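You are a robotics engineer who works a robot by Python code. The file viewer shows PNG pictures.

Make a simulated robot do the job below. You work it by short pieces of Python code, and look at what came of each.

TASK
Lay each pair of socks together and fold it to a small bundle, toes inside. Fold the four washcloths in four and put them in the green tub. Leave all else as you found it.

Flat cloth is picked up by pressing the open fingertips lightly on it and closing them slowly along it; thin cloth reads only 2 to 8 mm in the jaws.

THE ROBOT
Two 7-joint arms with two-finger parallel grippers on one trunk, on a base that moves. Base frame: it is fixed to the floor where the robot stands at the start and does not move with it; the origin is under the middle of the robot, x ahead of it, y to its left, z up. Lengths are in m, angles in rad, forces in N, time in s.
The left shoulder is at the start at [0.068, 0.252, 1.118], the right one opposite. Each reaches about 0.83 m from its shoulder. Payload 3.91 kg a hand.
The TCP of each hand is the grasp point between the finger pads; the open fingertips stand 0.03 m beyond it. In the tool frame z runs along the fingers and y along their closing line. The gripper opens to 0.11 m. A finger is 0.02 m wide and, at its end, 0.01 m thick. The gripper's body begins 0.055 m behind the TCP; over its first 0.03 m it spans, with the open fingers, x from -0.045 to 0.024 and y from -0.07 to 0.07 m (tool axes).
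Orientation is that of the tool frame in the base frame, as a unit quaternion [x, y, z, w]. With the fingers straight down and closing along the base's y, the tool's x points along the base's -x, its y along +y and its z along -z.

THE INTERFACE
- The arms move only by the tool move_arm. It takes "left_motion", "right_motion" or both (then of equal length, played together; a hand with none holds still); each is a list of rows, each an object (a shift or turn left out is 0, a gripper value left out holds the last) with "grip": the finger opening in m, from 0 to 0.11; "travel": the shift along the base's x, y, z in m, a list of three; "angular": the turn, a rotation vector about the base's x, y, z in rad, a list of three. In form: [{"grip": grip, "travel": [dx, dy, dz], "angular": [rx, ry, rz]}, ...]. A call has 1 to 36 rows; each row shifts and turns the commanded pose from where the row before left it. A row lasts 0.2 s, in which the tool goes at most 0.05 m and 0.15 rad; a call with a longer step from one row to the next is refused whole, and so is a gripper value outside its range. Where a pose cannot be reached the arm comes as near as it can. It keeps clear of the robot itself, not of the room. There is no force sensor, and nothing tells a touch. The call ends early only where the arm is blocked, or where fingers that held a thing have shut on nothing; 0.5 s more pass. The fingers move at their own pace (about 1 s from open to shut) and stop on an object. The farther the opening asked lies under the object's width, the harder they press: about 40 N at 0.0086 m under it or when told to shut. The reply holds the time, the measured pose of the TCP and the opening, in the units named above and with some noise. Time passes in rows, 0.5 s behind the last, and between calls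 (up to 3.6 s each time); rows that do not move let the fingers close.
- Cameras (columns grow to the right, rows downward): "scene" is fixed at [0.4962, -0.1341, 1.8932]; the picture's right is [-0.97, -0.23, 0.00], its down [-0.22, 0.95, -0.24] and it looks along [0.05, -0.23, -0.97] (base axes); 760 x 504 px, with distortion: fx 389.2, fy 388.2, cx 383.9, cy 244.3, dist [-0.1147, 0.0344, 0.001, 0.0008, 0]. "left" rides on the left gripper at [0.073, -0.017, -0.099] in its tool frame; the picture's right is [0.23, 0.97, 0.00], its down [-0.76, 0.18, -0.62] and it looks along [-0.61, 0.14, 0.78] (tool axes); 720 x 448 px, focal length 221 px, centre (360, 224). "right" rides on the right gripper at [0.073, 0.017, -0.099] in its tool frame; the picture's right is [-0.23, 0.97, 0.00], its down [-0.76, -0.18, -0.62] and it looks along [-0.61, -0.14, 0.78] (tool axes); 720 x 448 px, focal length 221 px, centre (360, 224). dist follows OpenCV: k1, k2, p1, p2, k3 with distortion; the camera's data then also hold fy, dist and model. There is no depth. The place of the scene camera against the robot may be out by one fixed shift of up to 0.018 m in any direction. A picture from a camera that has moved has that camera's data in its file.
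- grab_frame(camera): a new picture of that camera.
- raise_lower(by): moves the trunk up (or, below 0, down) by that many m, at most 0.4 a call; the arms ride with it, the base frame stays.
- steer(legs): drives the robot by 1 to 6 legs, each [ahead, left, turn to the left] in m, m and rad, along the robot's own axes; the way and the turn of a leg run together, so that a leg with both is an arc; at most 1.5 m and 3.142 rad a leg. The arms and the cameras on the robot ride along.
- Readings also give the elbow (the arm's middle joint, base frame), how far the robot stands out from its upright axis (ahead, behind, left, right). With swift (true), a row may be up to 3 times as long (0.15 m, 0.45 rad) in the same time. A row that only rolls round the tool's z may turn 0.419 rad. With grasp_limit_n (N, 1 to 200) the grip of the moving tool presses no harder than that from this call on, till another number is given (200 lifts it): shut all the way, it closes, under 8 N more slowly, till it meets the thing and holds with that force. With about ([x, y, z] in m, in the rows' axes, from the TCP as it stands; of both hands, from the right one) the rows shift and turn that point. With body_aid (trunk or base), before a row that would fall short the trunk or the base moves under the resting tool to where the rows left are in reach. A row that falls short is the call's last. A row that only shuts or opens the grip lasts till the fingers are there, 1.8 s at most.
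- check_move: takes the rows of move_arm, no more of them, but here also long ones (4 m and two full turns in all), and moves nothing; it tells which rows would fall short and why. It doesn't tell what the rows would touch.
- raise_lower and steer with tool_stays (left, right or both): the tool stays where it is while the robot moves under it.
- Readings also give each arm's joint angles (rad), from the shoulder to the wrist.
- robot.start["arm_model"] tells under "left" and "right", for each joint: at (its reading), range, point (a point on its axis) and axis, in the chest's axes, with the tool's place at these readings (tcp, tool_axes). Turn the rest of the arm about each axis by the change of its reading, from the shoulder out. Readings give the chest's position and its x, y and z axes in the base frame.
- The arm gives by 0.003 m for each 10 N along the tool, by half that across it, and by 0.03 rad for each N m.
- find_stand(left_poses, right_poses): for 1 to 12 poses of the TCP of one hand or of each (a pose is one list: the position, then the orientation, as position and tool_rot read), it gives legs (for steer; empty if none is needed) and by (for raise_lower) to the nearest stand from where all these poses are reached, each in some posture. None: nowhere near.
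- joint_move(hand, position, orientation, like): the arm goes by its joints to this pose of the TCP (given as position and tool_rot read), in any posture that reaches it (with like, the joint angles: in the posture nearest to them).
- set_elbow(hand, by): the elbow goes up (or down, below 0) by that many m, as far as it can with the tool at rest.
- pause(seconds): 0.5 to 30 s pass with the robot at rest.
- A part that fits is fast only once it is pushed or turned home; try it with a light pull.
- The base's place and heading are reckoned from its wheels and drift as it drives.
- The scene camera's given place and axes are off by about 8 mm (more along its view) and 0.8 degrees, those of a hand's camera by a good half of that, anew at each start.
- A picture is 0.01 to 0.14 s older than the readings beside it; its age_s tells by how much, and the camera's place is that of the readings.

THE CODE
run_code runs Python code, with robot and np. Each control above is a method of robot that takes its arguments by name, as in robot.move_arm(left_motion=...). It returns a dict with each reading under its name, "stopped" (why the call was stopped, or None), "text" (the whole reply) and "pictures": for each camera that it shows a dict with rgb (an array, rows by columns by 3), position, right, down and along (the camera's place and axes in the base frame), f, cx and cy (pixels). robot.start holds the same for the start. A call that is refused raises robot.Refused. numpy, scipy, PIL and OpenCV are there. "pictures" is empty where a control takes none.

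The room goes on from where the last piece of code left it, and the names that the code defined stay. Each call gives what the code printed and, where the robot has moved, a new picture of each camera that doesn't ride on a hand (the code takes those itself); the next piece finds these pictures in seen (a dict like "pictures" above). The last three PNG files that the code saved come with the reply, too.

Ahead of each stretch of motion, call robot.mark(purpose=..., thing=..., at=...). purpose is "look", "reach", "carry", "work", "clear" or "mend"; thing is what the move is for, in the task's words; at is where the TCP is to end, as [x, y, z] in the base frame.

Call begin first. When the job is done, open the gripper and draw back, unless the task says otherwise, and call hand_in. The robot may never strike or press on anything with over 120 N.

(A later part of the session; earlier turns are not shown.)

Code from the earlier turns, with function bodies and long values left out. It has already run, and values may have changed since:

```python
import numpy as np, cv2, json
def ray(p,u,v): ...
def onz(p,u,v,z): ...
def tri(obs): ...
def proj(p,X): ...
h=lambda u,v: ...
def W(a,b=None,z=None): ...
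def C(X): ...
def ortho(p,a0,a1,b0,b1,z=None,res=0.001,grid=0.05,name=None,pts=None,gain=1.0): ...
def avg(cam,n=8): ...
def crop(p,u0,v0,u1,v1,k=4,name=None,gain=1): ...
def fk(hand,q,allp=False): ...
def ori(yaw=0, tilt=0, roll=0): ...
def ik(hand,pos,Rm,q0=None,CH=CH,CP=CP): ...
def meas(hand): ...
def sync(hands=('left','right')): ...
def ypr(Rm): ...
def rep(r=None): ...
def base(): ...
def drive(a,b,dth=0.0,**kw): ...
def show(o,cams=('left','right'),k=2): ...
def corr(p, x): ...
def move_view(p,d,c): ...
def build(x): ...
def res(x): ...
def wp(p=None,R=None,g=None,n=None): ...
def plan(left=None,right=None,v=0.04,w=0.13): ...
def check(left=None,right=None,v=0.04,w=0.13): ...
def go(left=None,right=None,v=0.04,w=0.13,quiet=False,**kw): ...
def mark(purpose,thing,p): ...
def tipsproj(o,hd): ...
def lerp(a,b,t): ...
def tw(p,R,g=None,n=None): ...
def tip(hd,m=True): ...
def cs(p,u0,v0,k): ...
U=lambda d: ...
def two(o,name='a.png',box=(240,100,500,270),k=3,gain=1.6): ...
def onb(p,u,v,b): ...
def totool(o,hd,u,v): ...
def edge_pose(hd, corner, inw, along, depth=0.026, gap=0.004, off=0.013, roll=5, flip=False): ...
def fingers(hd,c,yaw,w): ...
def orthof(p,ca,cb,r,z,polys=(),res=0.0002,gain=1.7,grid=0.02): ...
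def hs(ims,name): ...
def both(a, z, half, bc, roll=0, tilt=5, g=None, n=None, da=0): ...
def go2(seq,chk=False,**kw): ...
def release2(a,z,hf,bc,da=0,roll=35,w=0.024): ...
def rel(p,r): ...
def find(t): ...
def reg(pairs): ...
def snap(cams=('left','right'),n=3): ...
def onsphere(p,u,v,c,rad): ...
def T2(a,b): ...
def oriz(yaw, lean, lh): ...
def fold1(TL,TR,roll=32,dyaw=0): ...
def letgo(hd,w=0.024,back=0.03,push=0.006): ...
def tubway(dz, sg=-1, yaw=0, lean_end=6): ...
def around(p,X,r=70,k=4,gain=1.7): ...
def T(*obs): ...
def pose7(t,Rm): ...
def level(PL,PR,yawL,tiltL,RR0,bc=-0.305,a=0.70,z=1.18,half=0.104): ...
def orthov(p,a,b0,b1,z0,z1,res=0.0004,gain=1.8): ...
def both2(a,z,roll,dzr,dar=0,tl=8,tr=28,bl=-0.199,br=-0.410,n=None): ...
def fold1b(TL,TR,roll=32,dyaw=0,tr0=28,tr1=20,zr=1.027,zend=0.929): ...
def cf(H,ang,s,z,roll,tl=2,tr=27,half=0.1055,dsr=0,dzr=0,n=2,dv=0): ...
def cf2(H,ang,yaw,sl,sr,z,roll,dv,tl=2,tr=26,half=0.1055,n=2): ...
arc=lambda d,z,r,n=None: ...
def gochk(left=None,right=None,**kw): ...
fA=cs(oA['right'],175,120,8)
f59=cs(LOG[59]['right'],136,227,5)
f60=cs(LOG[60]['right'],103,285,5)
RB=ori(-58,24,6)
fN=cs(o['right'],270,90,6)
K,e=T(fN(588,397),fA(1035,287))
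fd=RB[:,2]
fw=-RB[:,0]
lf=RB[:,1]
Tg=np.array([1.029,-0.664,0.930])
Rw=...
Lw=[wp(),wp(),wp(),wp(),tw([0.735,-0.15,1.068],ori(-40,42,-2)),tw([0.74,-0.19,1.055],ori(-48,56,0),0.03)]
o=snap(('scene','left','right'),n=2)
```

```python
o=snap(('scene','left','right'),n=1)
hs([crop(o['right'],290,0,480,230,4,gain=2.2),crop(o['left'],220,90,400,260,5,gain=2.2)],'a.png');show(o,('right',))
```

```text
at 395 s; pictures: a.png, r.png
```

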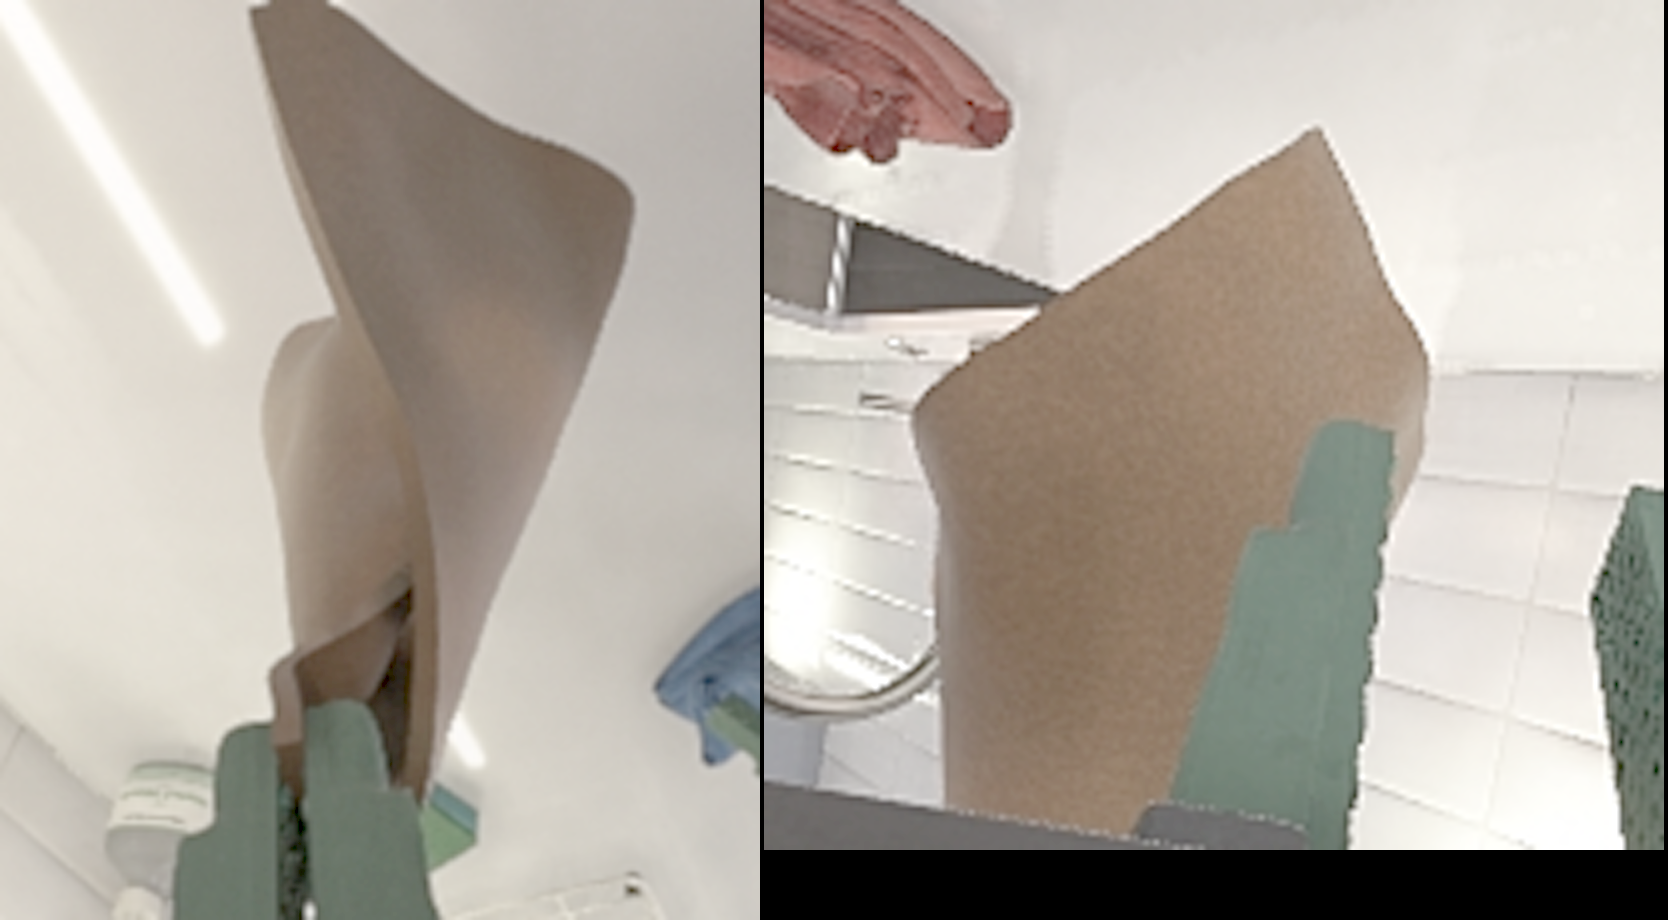

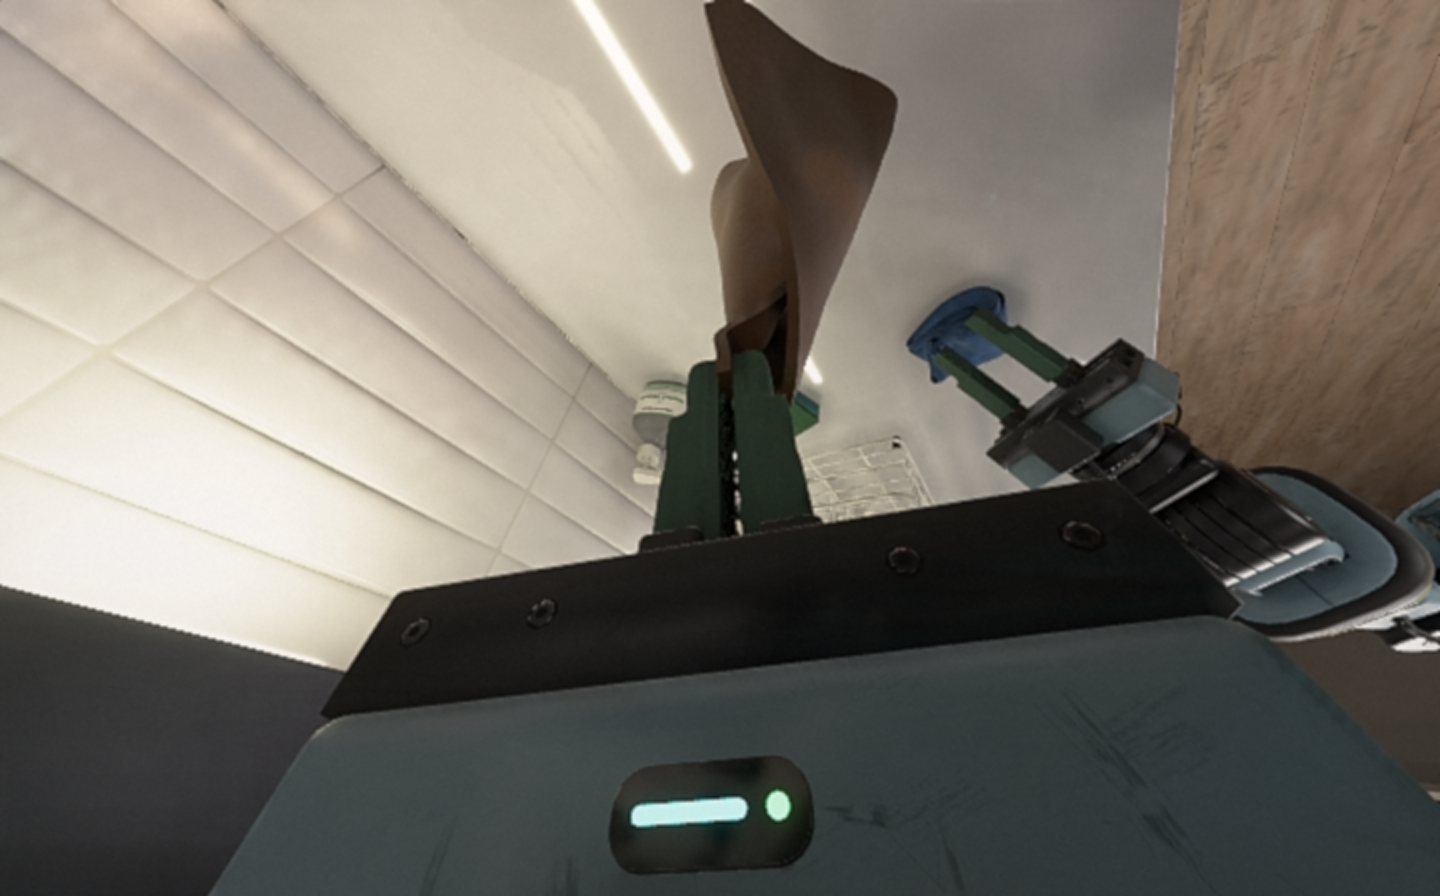

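```python
t0=tip('right');fr=cs(o['right'],290,0,4);fl=cs(o['left'],220,90,5);fs=cs(o['scene'],340,55,7)
print(t0,np.round(C(o['right']['position']),3))
for uv in[(252,12),(330,3),(480,122),(632,200)]: print(uv,[np.round(onsphere(*fr(*uv),t0,r),3) for r in(0.22,0.235,0.25)])
print('left shoulder pt',T(fr(632,200),fl(915-764,410)))
print('scene corner?',T(fr(252,12),fs(440,315)))
print('bottom',T(fl(1318-764,128),fs(228,770)))
for ya in(130,160,190,205):
    check(right=[tw([0.73,-0.40,1.27],oriz(ya-60,8,0)),tw([0.72,-0.41,1.27],oriz(ya,8,0))],w=0.15)
```

```text
[ 0.8012 -0.38    1.2701] [ 0.733 -0.459  1.375]
(252, 12) [array([ 0.806, -0.454,  1.063]), array([ 0.81 , -0.453,  1.047]), array([ 0.813, -0.453,  1.031])]
(330, 3) [array([ 0.788, -0.444,  1.06 ]), array([ 0.791, -0.444,  1.044]), array([ 0.794, -0.443,  1.028])]
(480, 122) [array([ 0.766, -0.402,  1.054]), array([ 0.768, -0.399,  1.038]), array([ 0.769, -0.397,  1.023])]
(632, 200) [array([ 0.736, -0.366,  1.06 ]), array([ 0.737, -0.362,  1.045]), array([ 0.737, -0.357,  1.03 ])]
left shoulder pt (array([ 0.7354, -0.3629,  1.0476]), [0.0013, 0.0013])
scene corner? (array([ 0.7938, -0.4553,  1.0897]), [0.0057, 0.0057])
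bottom (array([ 0.7909, -0.3181,  0.9604]), [0.0052, 0.0052])
9 rows: every row is in reach
11 rows: every row is in reach
14 rows: every row is in reach
16 rows: every row is in reach
at 395 s; pictures: scene
```

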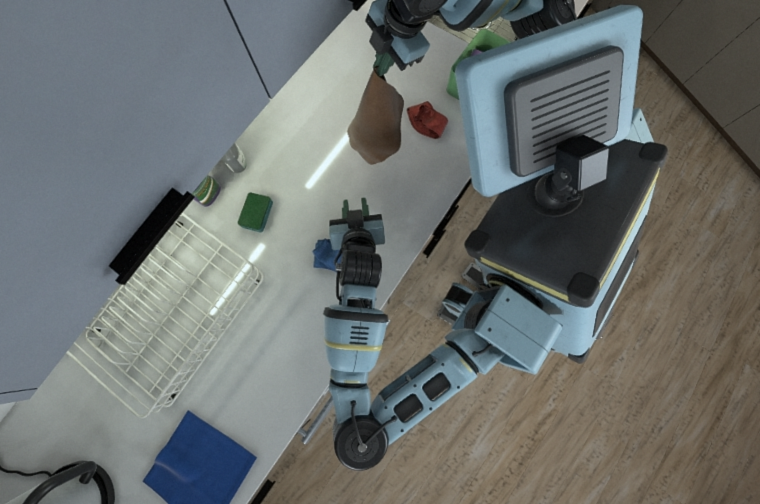

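```python
Rw=[tw([0.806,-0.388,1.268],oriz(20,17,25)),tw([0.812,-0.396,1.266],oriz(-32,18,25)),tw([0.818,-0.404,1.264],oriz(-84,19,25))]
Lw=[wp(),tw([0.735,-0.215,1.065],ori(-40,58,0)),tw([0.73,-0.24,1.075],ori(-32,60,0))]
gochk(Lw,Rw);robot.pause(seconds=1.5)
o=snap(('scene','left','right'),n=1);o=snap(('scene','left','right'),n=1)
hs([crop(o['scene'],330,45,440,185,6,gain=1.8),crop(o['left'],150,80,350,260,4,gain=2.2),crop(o['right'],270,25,450,235,2,gain=2)],'a.png');show(o,('right',))
```

```text
Traceback (most recent call last):
  File "code160", line 3, in <module>
    gochk(Lw,Rw);robot.pause(seconds=1.5)
    ~~~~~^^^^^^^
  File "code142", line 7, in gochk
    assert 'every row' in r['text'],r['text']
           ^^^^^^^^^^^^^^^^^^^^^^^^
AssertionError: left hand would fall short: row 15 (row 15: joint 4 at its end (1 is at the shoulder); short by 0.003 m and 0.017 rad; the last pose is in reach with the trunk moved by -0.1 m; with body_aid the robot looks for a place from which the rows are in reach)
at 395 s; pictures: scene
```

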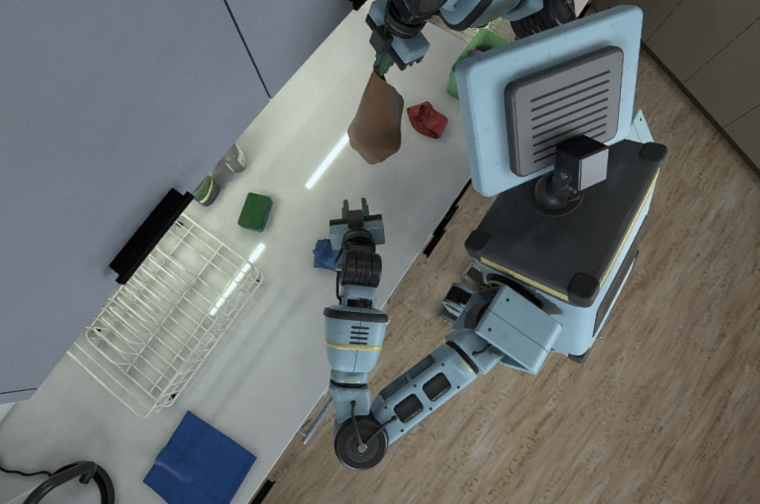

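```python
Rw=[tw([0.806,-0.388,1.268],oriz(17,17,25)),tw([0.812,-0.396,1.266],oriz(-38,18,25)),tw([0.818,-0.404,1.264],oriz(-94,19,25))]
gochk(right=Rw);robot.pause(seconds=1.5)
o=snap(('scene','left','right'),n=1);o=snap(('scene','left','right'),n=1)
hs([crop(o['scene'],330,45,440,185,6,gain=1.8),crop(o['left'],150,80,350,260,4,gain=2.2),crop(o['right'],270,25,450,235,2,gain=2)],'a.png');show(o,('right',))
```

```text
t 399.8 stopped None
  left [ 0.7241 -0.1709  1.0721] [-48.1  56.1   0.1] w 0.03 err [0.0007 0.0006 0.0003] q [ 2.18  1.35 -1.48  2.4   1.47 -0.74  0.33]
  right [ 0.8096 -0.408   1.292 ] [-92.4  -9.3  17. ] w 0.0027 err [ 0.0005  0.0001 -0.0004] q [ 2.82  0.21 -1.65  1.15  2.05 -1.64  2.63]
at 405 s; pictures: scene, a.png, r.png
```

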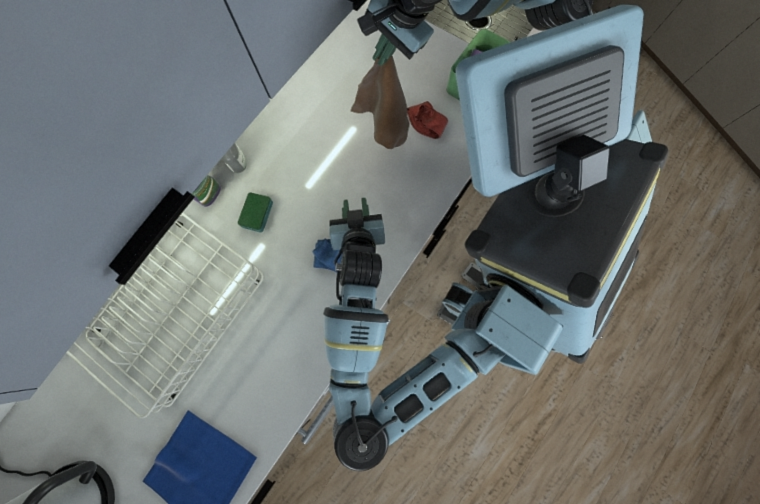

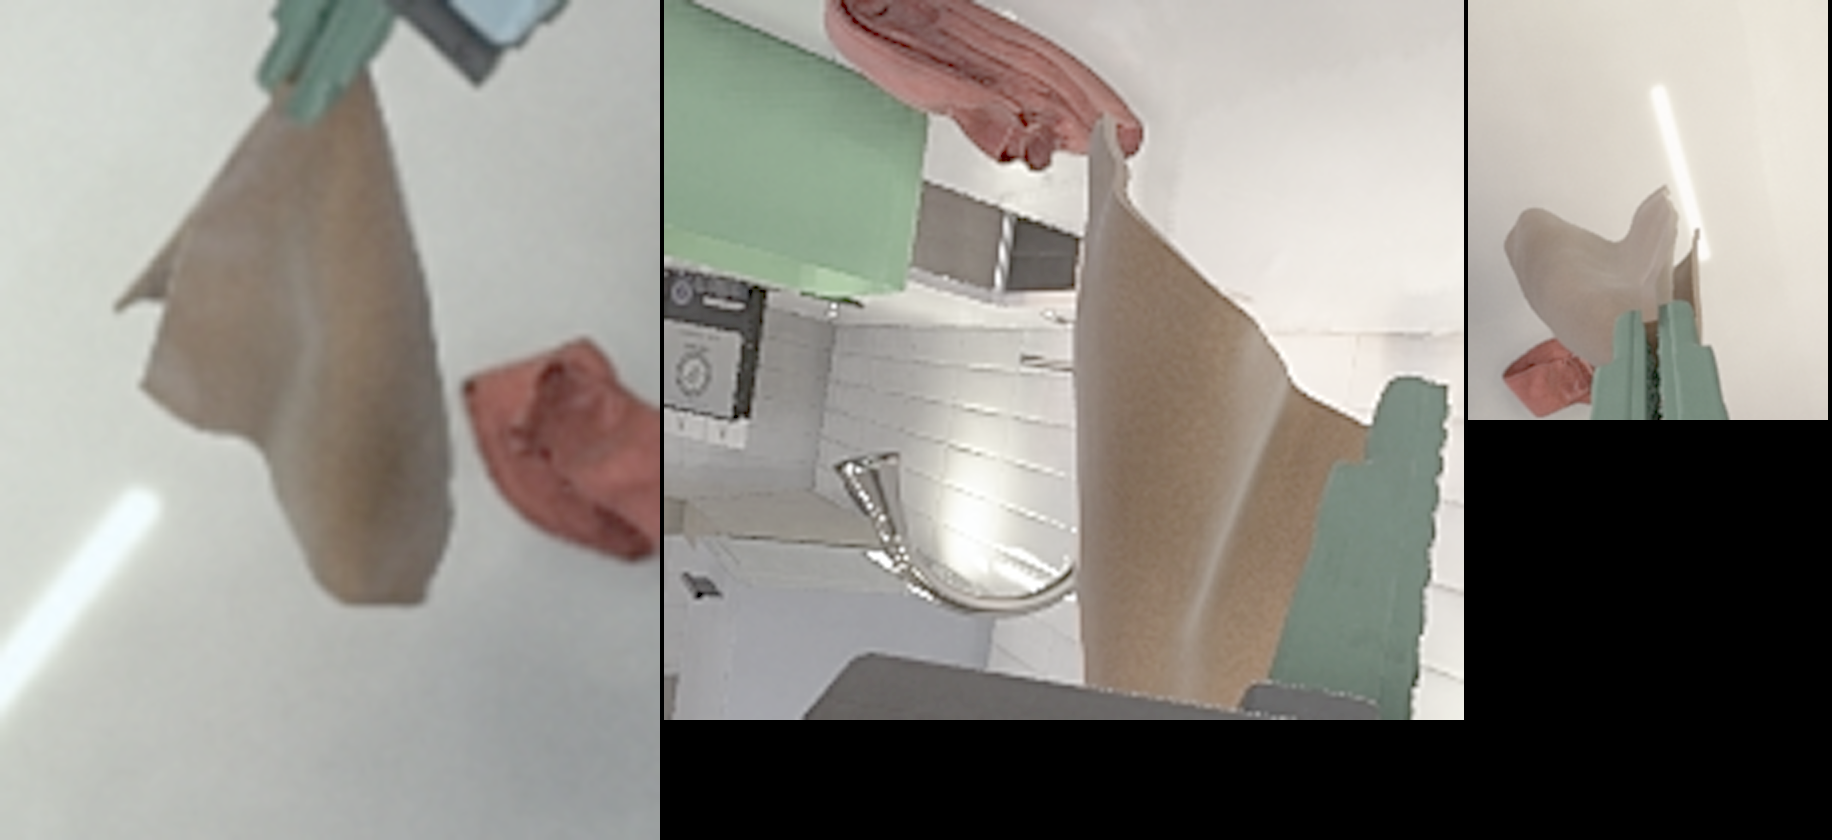

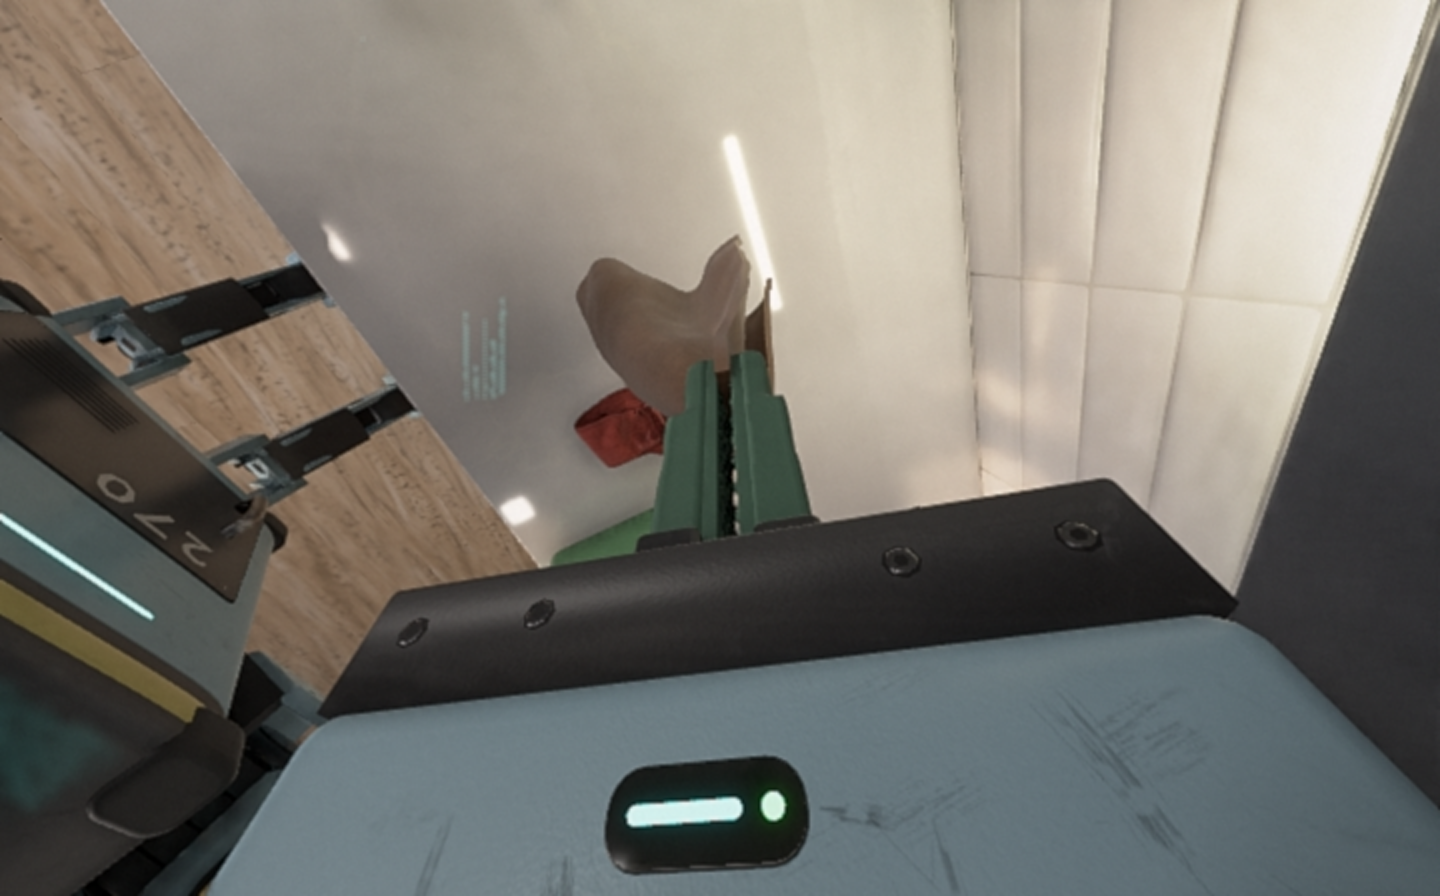

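```python
t0=tip('right');fs=cs(o['scene'],330,45,6);fr=lambda u,v:(o['right'],*h(u,v))
print(t0,np.round(C(o['right']['position']),3))
A,e=T(fs(115,308),fr(769,281));print('Et corner',A,e,np.linalg.norm(A-t0))
B,e=T(fs(140,385),fr(740,236));print('E2 corner',B,e,np.linalg.norm(B-t0))
print('E2 hem',T(fs(255,440),fr(690,293)))
o2=snap(('scene','right'),n=2)
hs([crop(o2['right'],340,105,400,185,11,gain=2.2),crop(o2['scene'],342,75,392,125,17,gain=2)],'a.png')
```

```text
[ 0.8186 -0.4037  1.2637] [ 0.797 -0.35   1.4  ]
Et corner [ 0.9142 -0.4171  1.0457] [0.0091, 0.0091] 0.23840322239271952
E2 corner [ 0.8887 -0.3827  1.0557] [0.0022, 0.0022] 0.22048618037572962
E2 hem (array([ 0.8486, -0.4121,  1.0108]), [0.001, 0.001])
at 406 s; pictures: a.png
```

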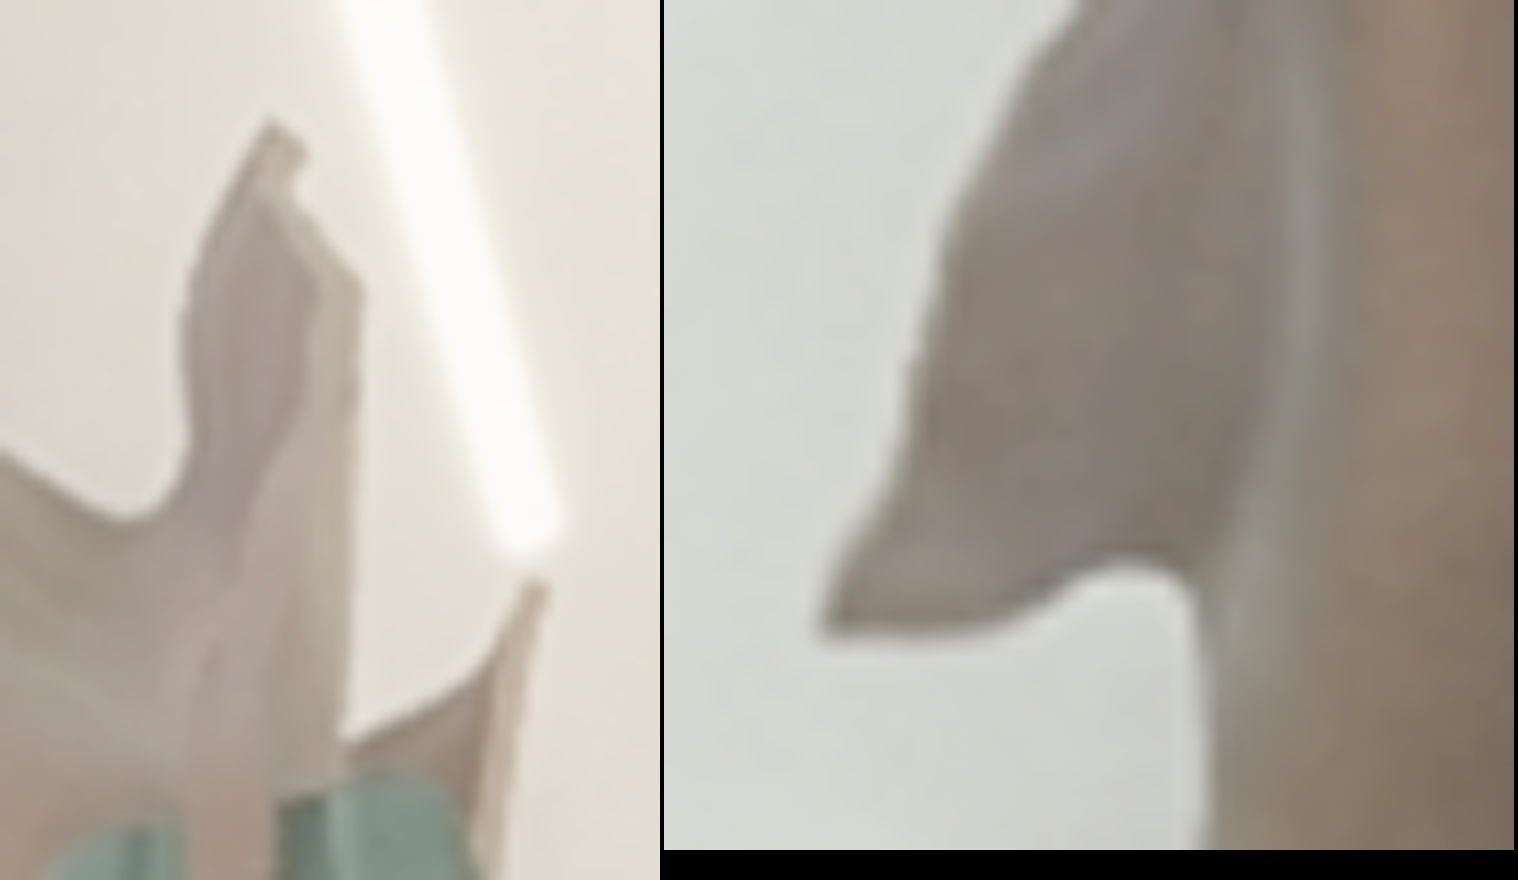

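```python
ims=[];os3=[]
for i in range(4):
    o=snap(('scene','right'),n=1);os3.append(o);ims.append(crop(o['scene'],335,55,425,165,5,gain=1.8))
hs(ims,'a.png');hs([crop(q['right'],280,100,410,220,3,gain=2) for q in os3],'b.png')
```

```text
at 406 s; pictures: a.png, b.png
```

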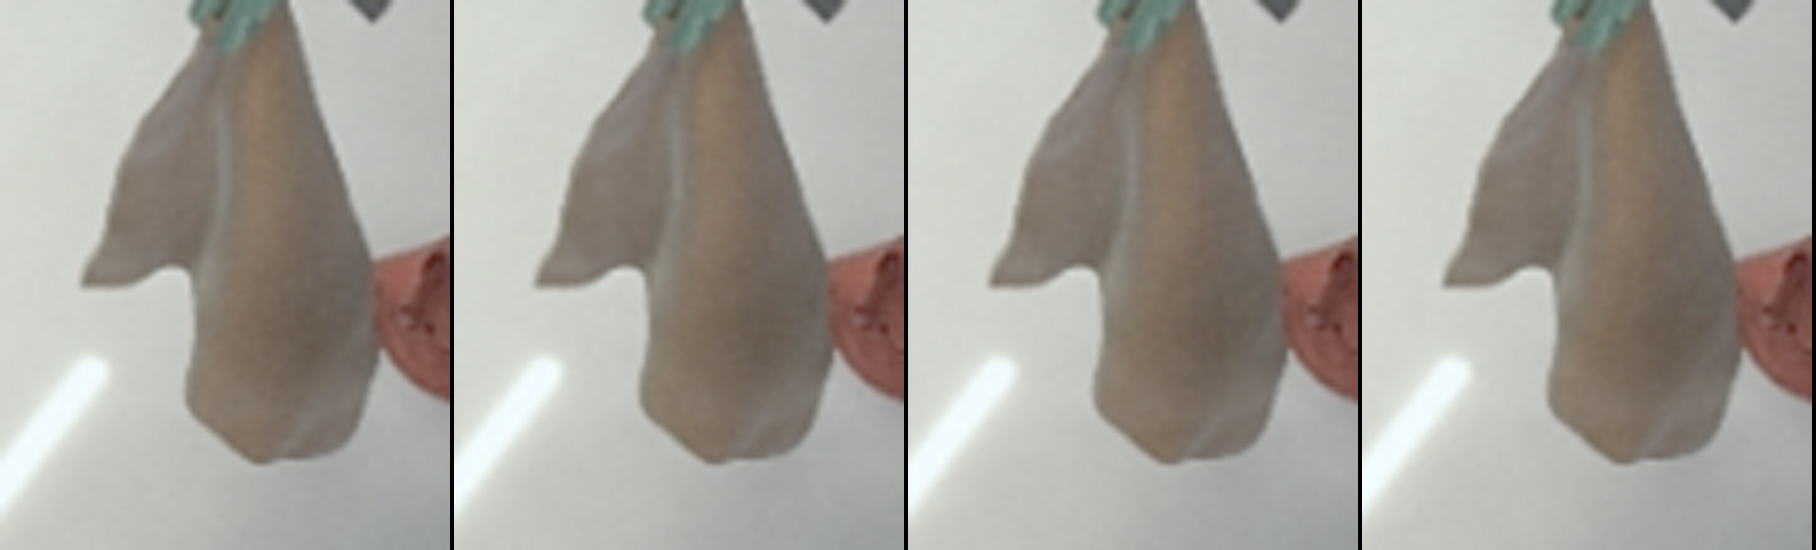

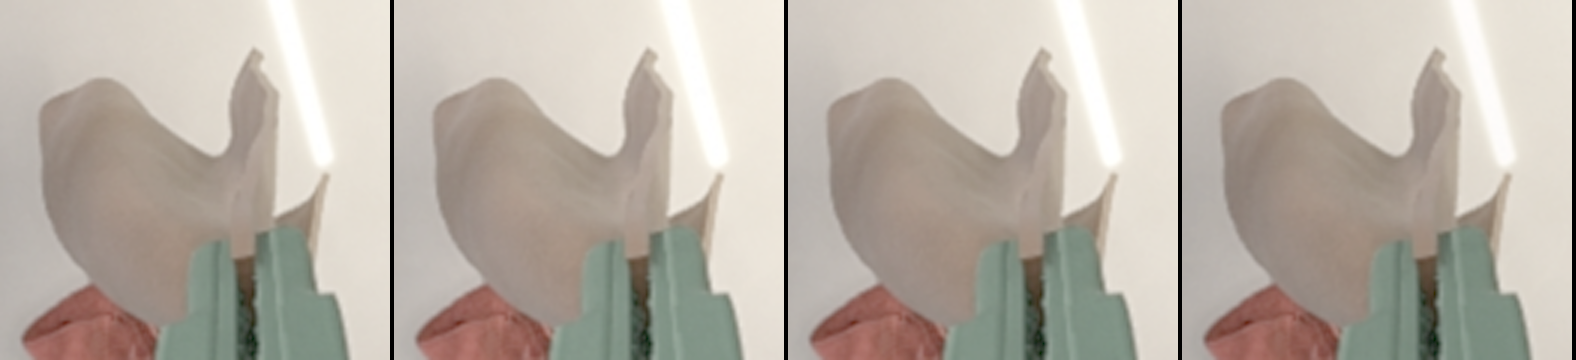

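```python
ims=[];os3=[]
for s in(2.0,0.7,0.5):
    robot.pause(seconds=s);o=snap(('scene','right'),n=1);os3.append(o);ims.append(crop(o['scene'],335,55,425,165,5,gain=1.8))
hs(ims,'a.png');hs([crop(q['right'],280,100,410,220,4,gain=2) for q in os3],'b.png')
```

```text
at 411 s; pictures: scene, a.png, b.png
```

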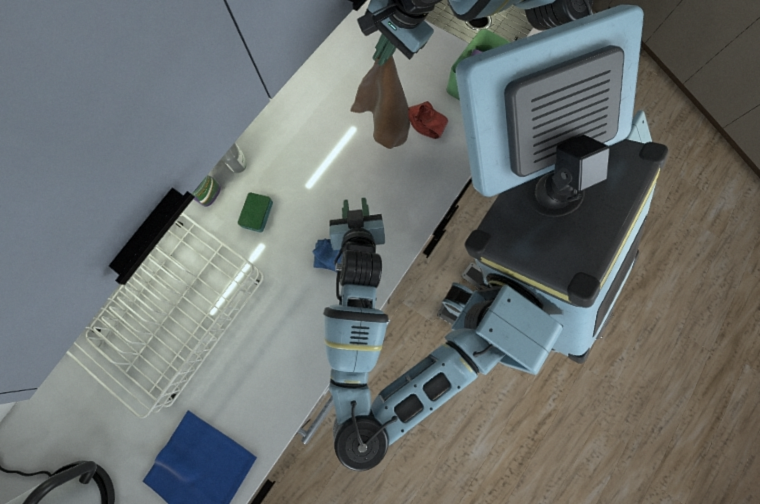

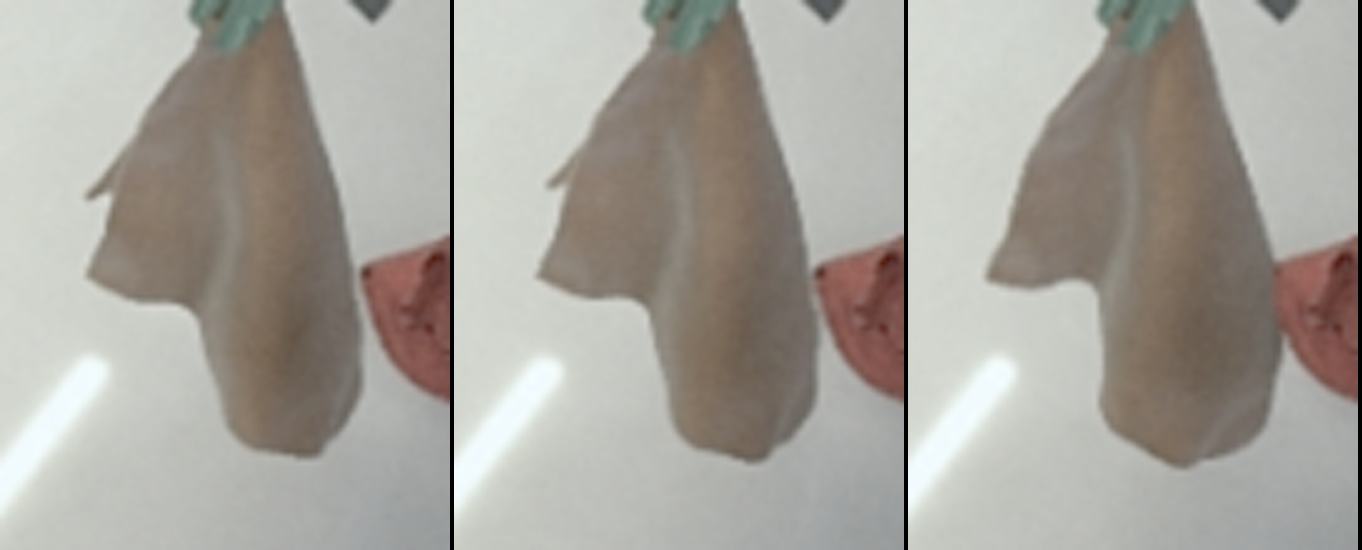

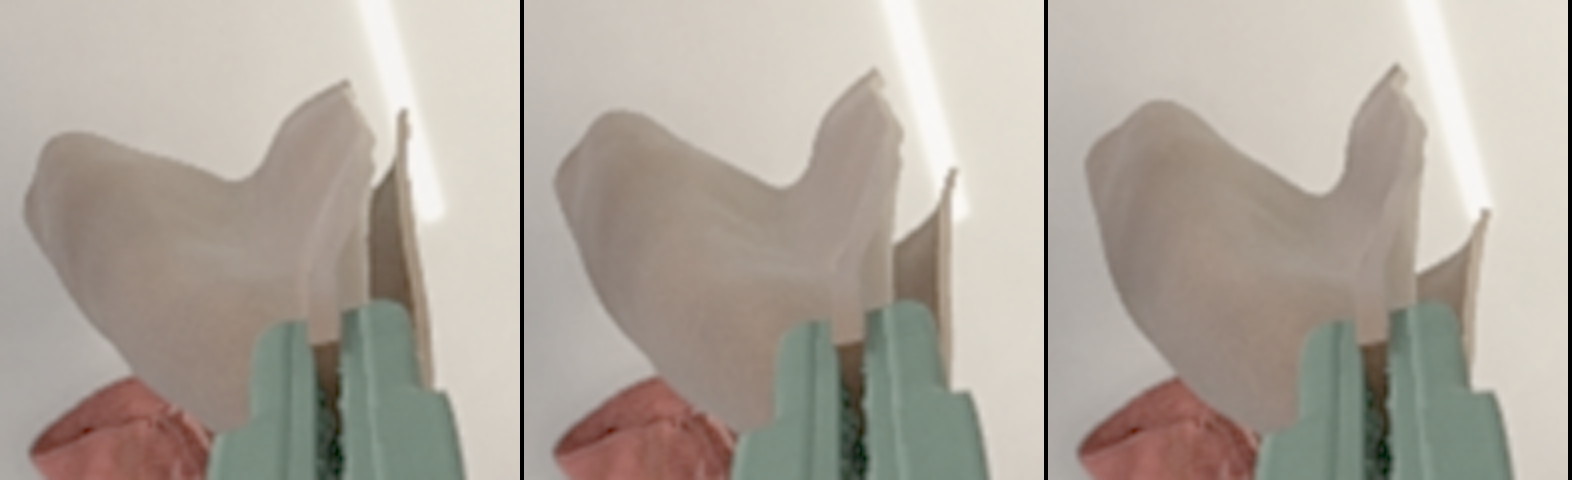

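```python
Rw=[tw([0.795,-0.408,1.262],ori(-70,-9,17),n=4),tw([0.765,-0.412,1.25],ori(-35,-7,17),n=5),tw([0.757,-0.414,1.235],ori(-20,-6,17),n=3),tw([0.756,-0.414,1.218],ori(-18,-6,17),n=2)]
gochk(right=Rw);robot.pause(seconds=1.0)
o=snap(('scene','left','right'),n=1)
hs([crop(o['scene'],350,55,450,185,6,gain=1.8),crop(o['left'],170,60,370,240,4,gain=2.2),crop(o['right'],270,25,450,235,2,gain=2)],'a.png');show(o,('right',))
```

```text
t 414.0 stopped None
  left [ 0.7244 -0.171   1.072 ] [-48.1  56.1   0.1] w 0.03 err [0.0011 0.0005 0.0002] q [ 2.18  1.35 -1.47  2.4   1.48 -0.75  0.33]
  right [ 0.7575 -0.4227  1.246 ] [-18.2  -6.   16.9] w 0.0027 err [ 0.0013  0.0006 -0.0005] q [ 2.59  0.37 -1.39  1.37  2.15 -1.72  1.52]
at 417 s; pictures: scene, a.png, r.png
```

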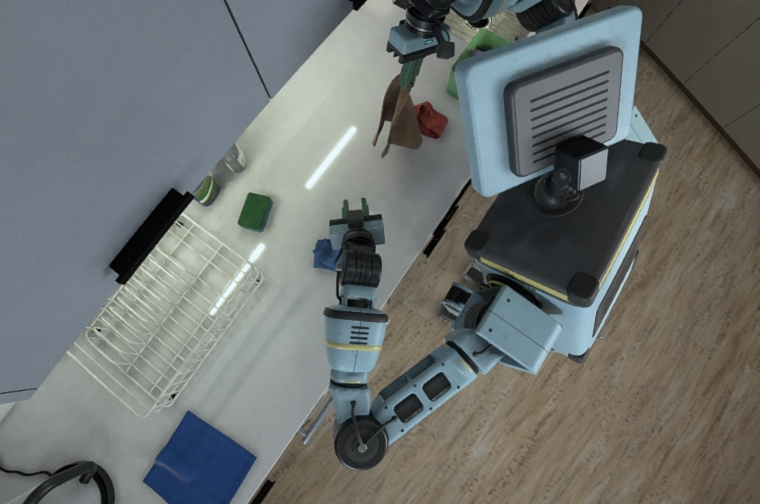

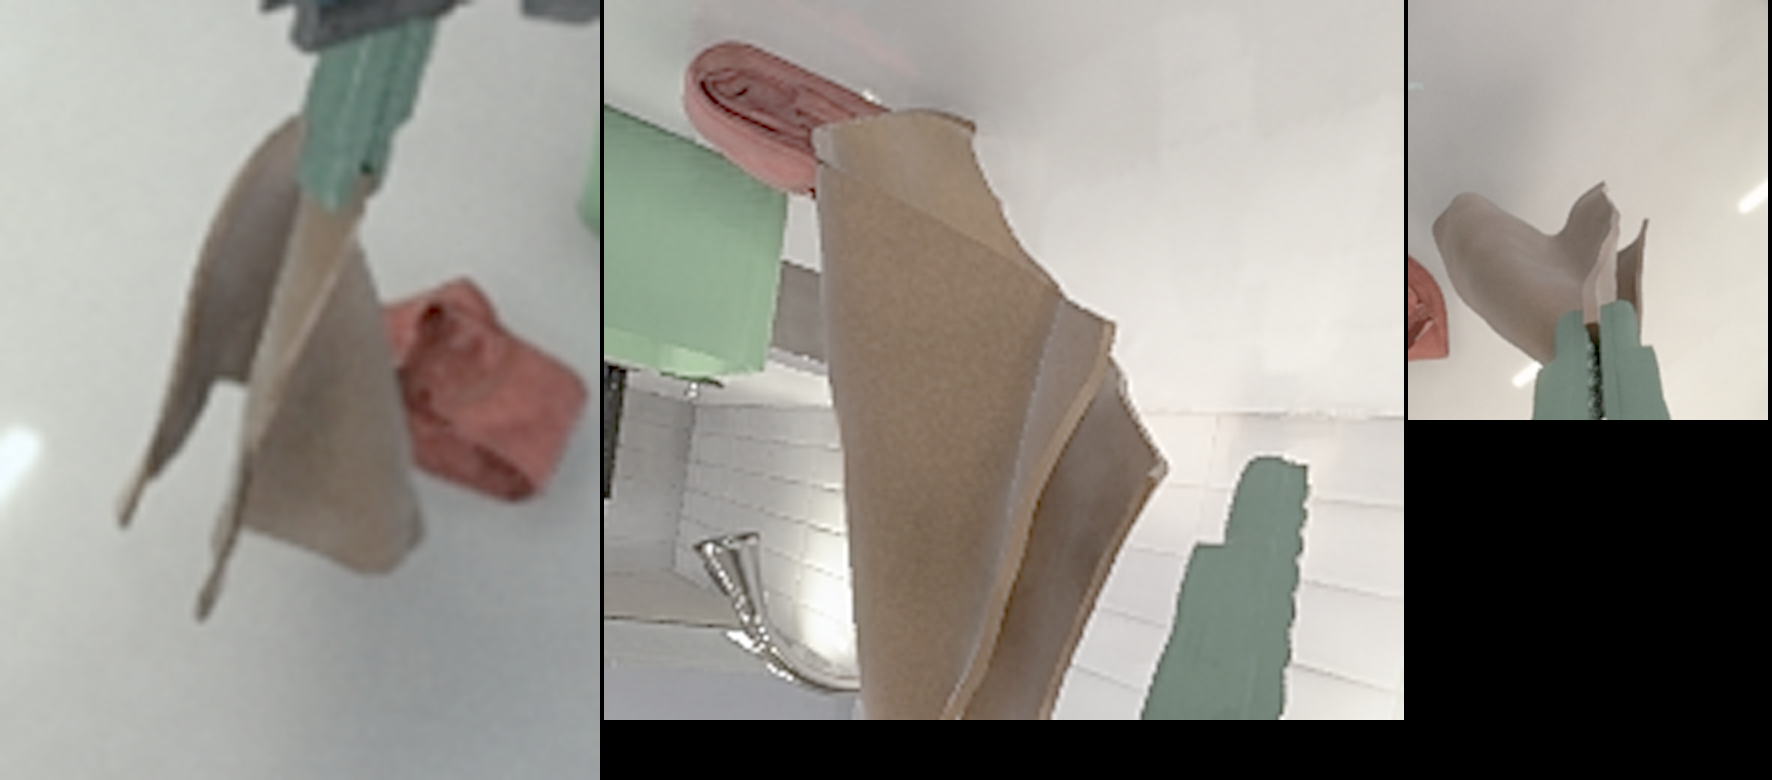

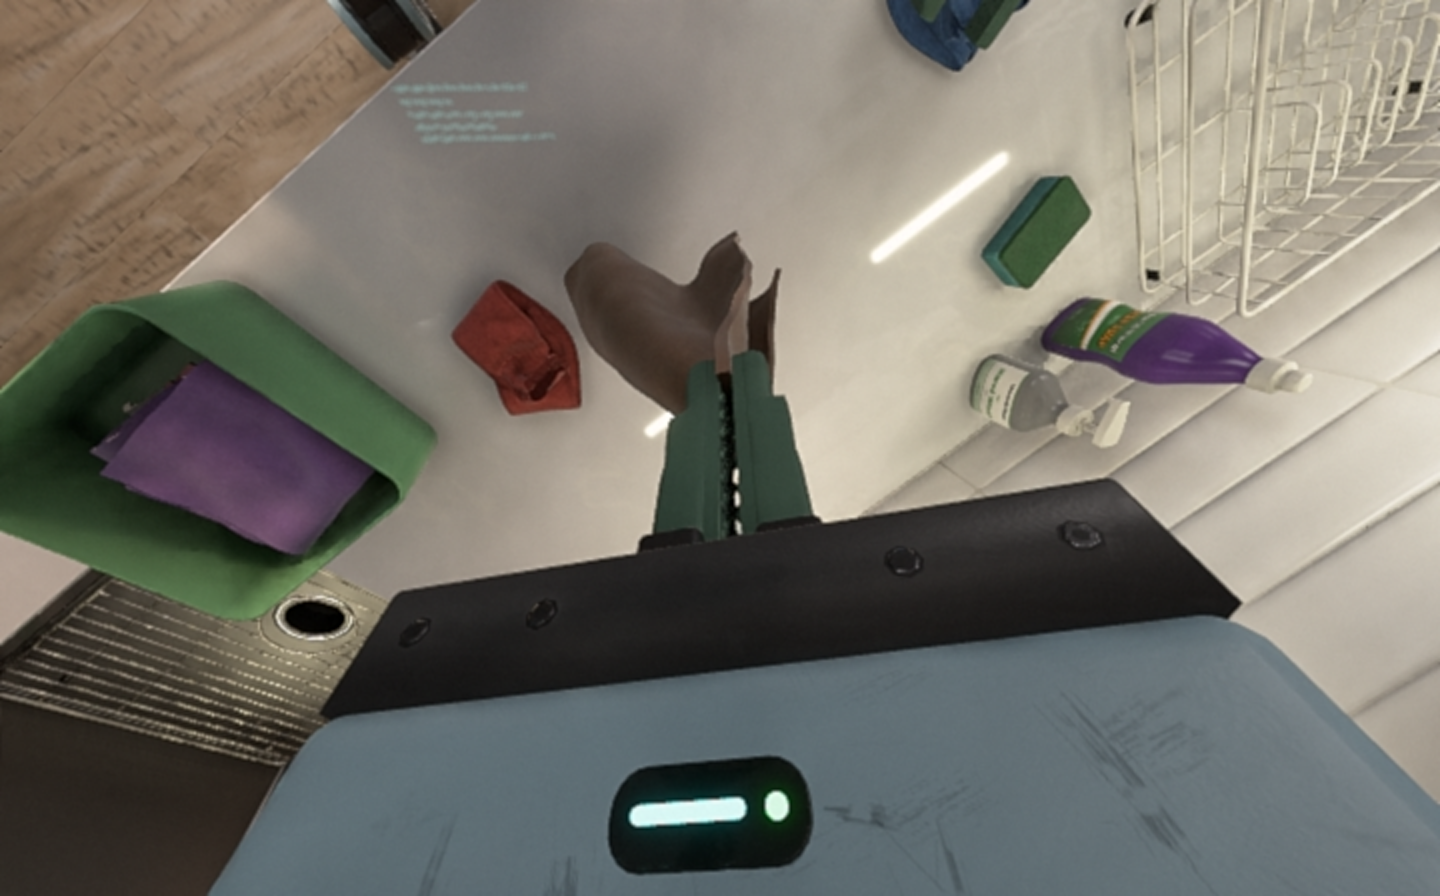

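```python
t0=tip('right');fs=cs(o['scene'],350,55,6);fl=cs(o['left'],170,60,4);fr=lambda u,v:(o['right'],*h(u,v))
A,e=T(fs(122,525),fl(1165-604,470),fr(778,269));print('Et',A,e,np.linalg.norm(A-t0),T(fs(122,525),fl(1165-604,470)))
B,e=T(fs(202,617),fl(1110-604,323),fr(736,234));print('E2',B,e,np.linalg.norm(B-t0))
print('Et hem',T(fs(215,382),fl(1108-604,357)),T(fs(215,382),fr(750,303)))
print('Et edge up',T(fs(185,335),fl(1050-604,715)))
o2=snap(('scene','left'),n=1)
hs([crop(o2['scene'],355,100,405,170,12,gain=1.8),crop(o2['left'],270,125,340,215,9,gain=2.2)],'a.png')
```

```text
Et [ 0.7979 -0.3364  1.0378] [0.0051, 0.0012, 0.0045] 0.19964148063620074 (array([ 0.8023, -0.3403,  1.0362]), [0.0015, 0.0015])
E2 [ 0.7661 -0.3388  0.9986] [0.0027, 0.0039, 0.0014] 0.23139890995932844
Et hem (array([ 0.8314, -0.4433,  0.9847]), [0.002, 0.002]) (array([ 0.779 , -0.3765,  1.1127]), [0.0041, 0.0041])
Et edge up (array([ 0.7987, -0.3792,  1.1287]), [0.0, 0.0])
at 417 s; pictures: a.png
```

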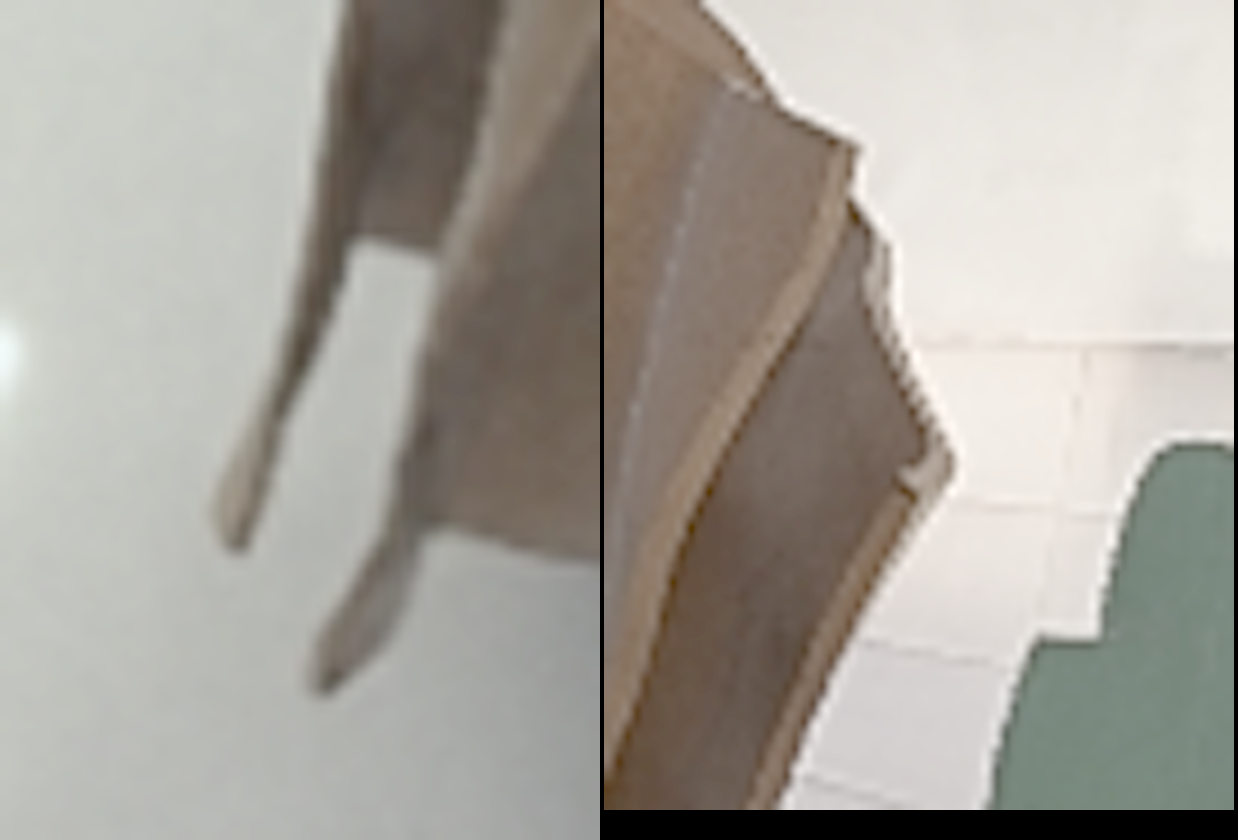

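```python
fs2=cs(o2['scene'],355,100,12);fl2=cs(o2['left'],270,125,9)
A2,e=T(fs2(235,550),fl2(915-604,485));print(A2,e)
An=(A+A2)/2;print(An)
RL=ori(-62,62,0);fd=RL[:,2];fw=-RL[:,0]
Tg=An+0.017*fd+0.011*fw
mark('reach','brown washcloth',Tg-0.03*fd)
seq=[tw(Tg-0.085*fd,RL,0.038),tw(Tg-0.04*fd,RL,n=2)]
check(left=seq+[tw(Tg,RL)]);gochk(left=seq)
o=snap(('scene','left'),n=1);robot.pause(seconds=0.5);o2=snap(('scene','left'),n=1)
hs([crop(o['scene'],345,100,415,190,10,gain=1.8),crop(o['left'],290,120,430,260,7,gain=2.4)],'a.png')
hs([crop(o2['scene'],345,100,415,190,10,gain=1.8),crop(o2['left'],290,120,430,260,7,gain=2.4)],'b.png')
```

```text
[ 0.7886 -0.3358  1.0405] [0.0004, 0.0004]
[ 0.7933 -0.3361  1.0392]
6 rows: every row is in reach
t 418.7 stopped None
  left [ 0.7742 -0.2992  1.0736] [-61.7  62.   -0.3] w 0.0382 err [ 0.0005  0.0002 -0.0001] q [ 2.14  0.93 -1.53  2.17  1.42 -0.57  0.29]
  right [ 0.7572 -0.4228  1.2458] [-18.2  -6.   16.9] w 0.0027 err [ 0.001   0.0005 -0.0007] q [ 2.58  0.37 -1.39  1.38  2.15 -1.72  1.52]
at 420 s; pictures: scene, a.png, b.png
```

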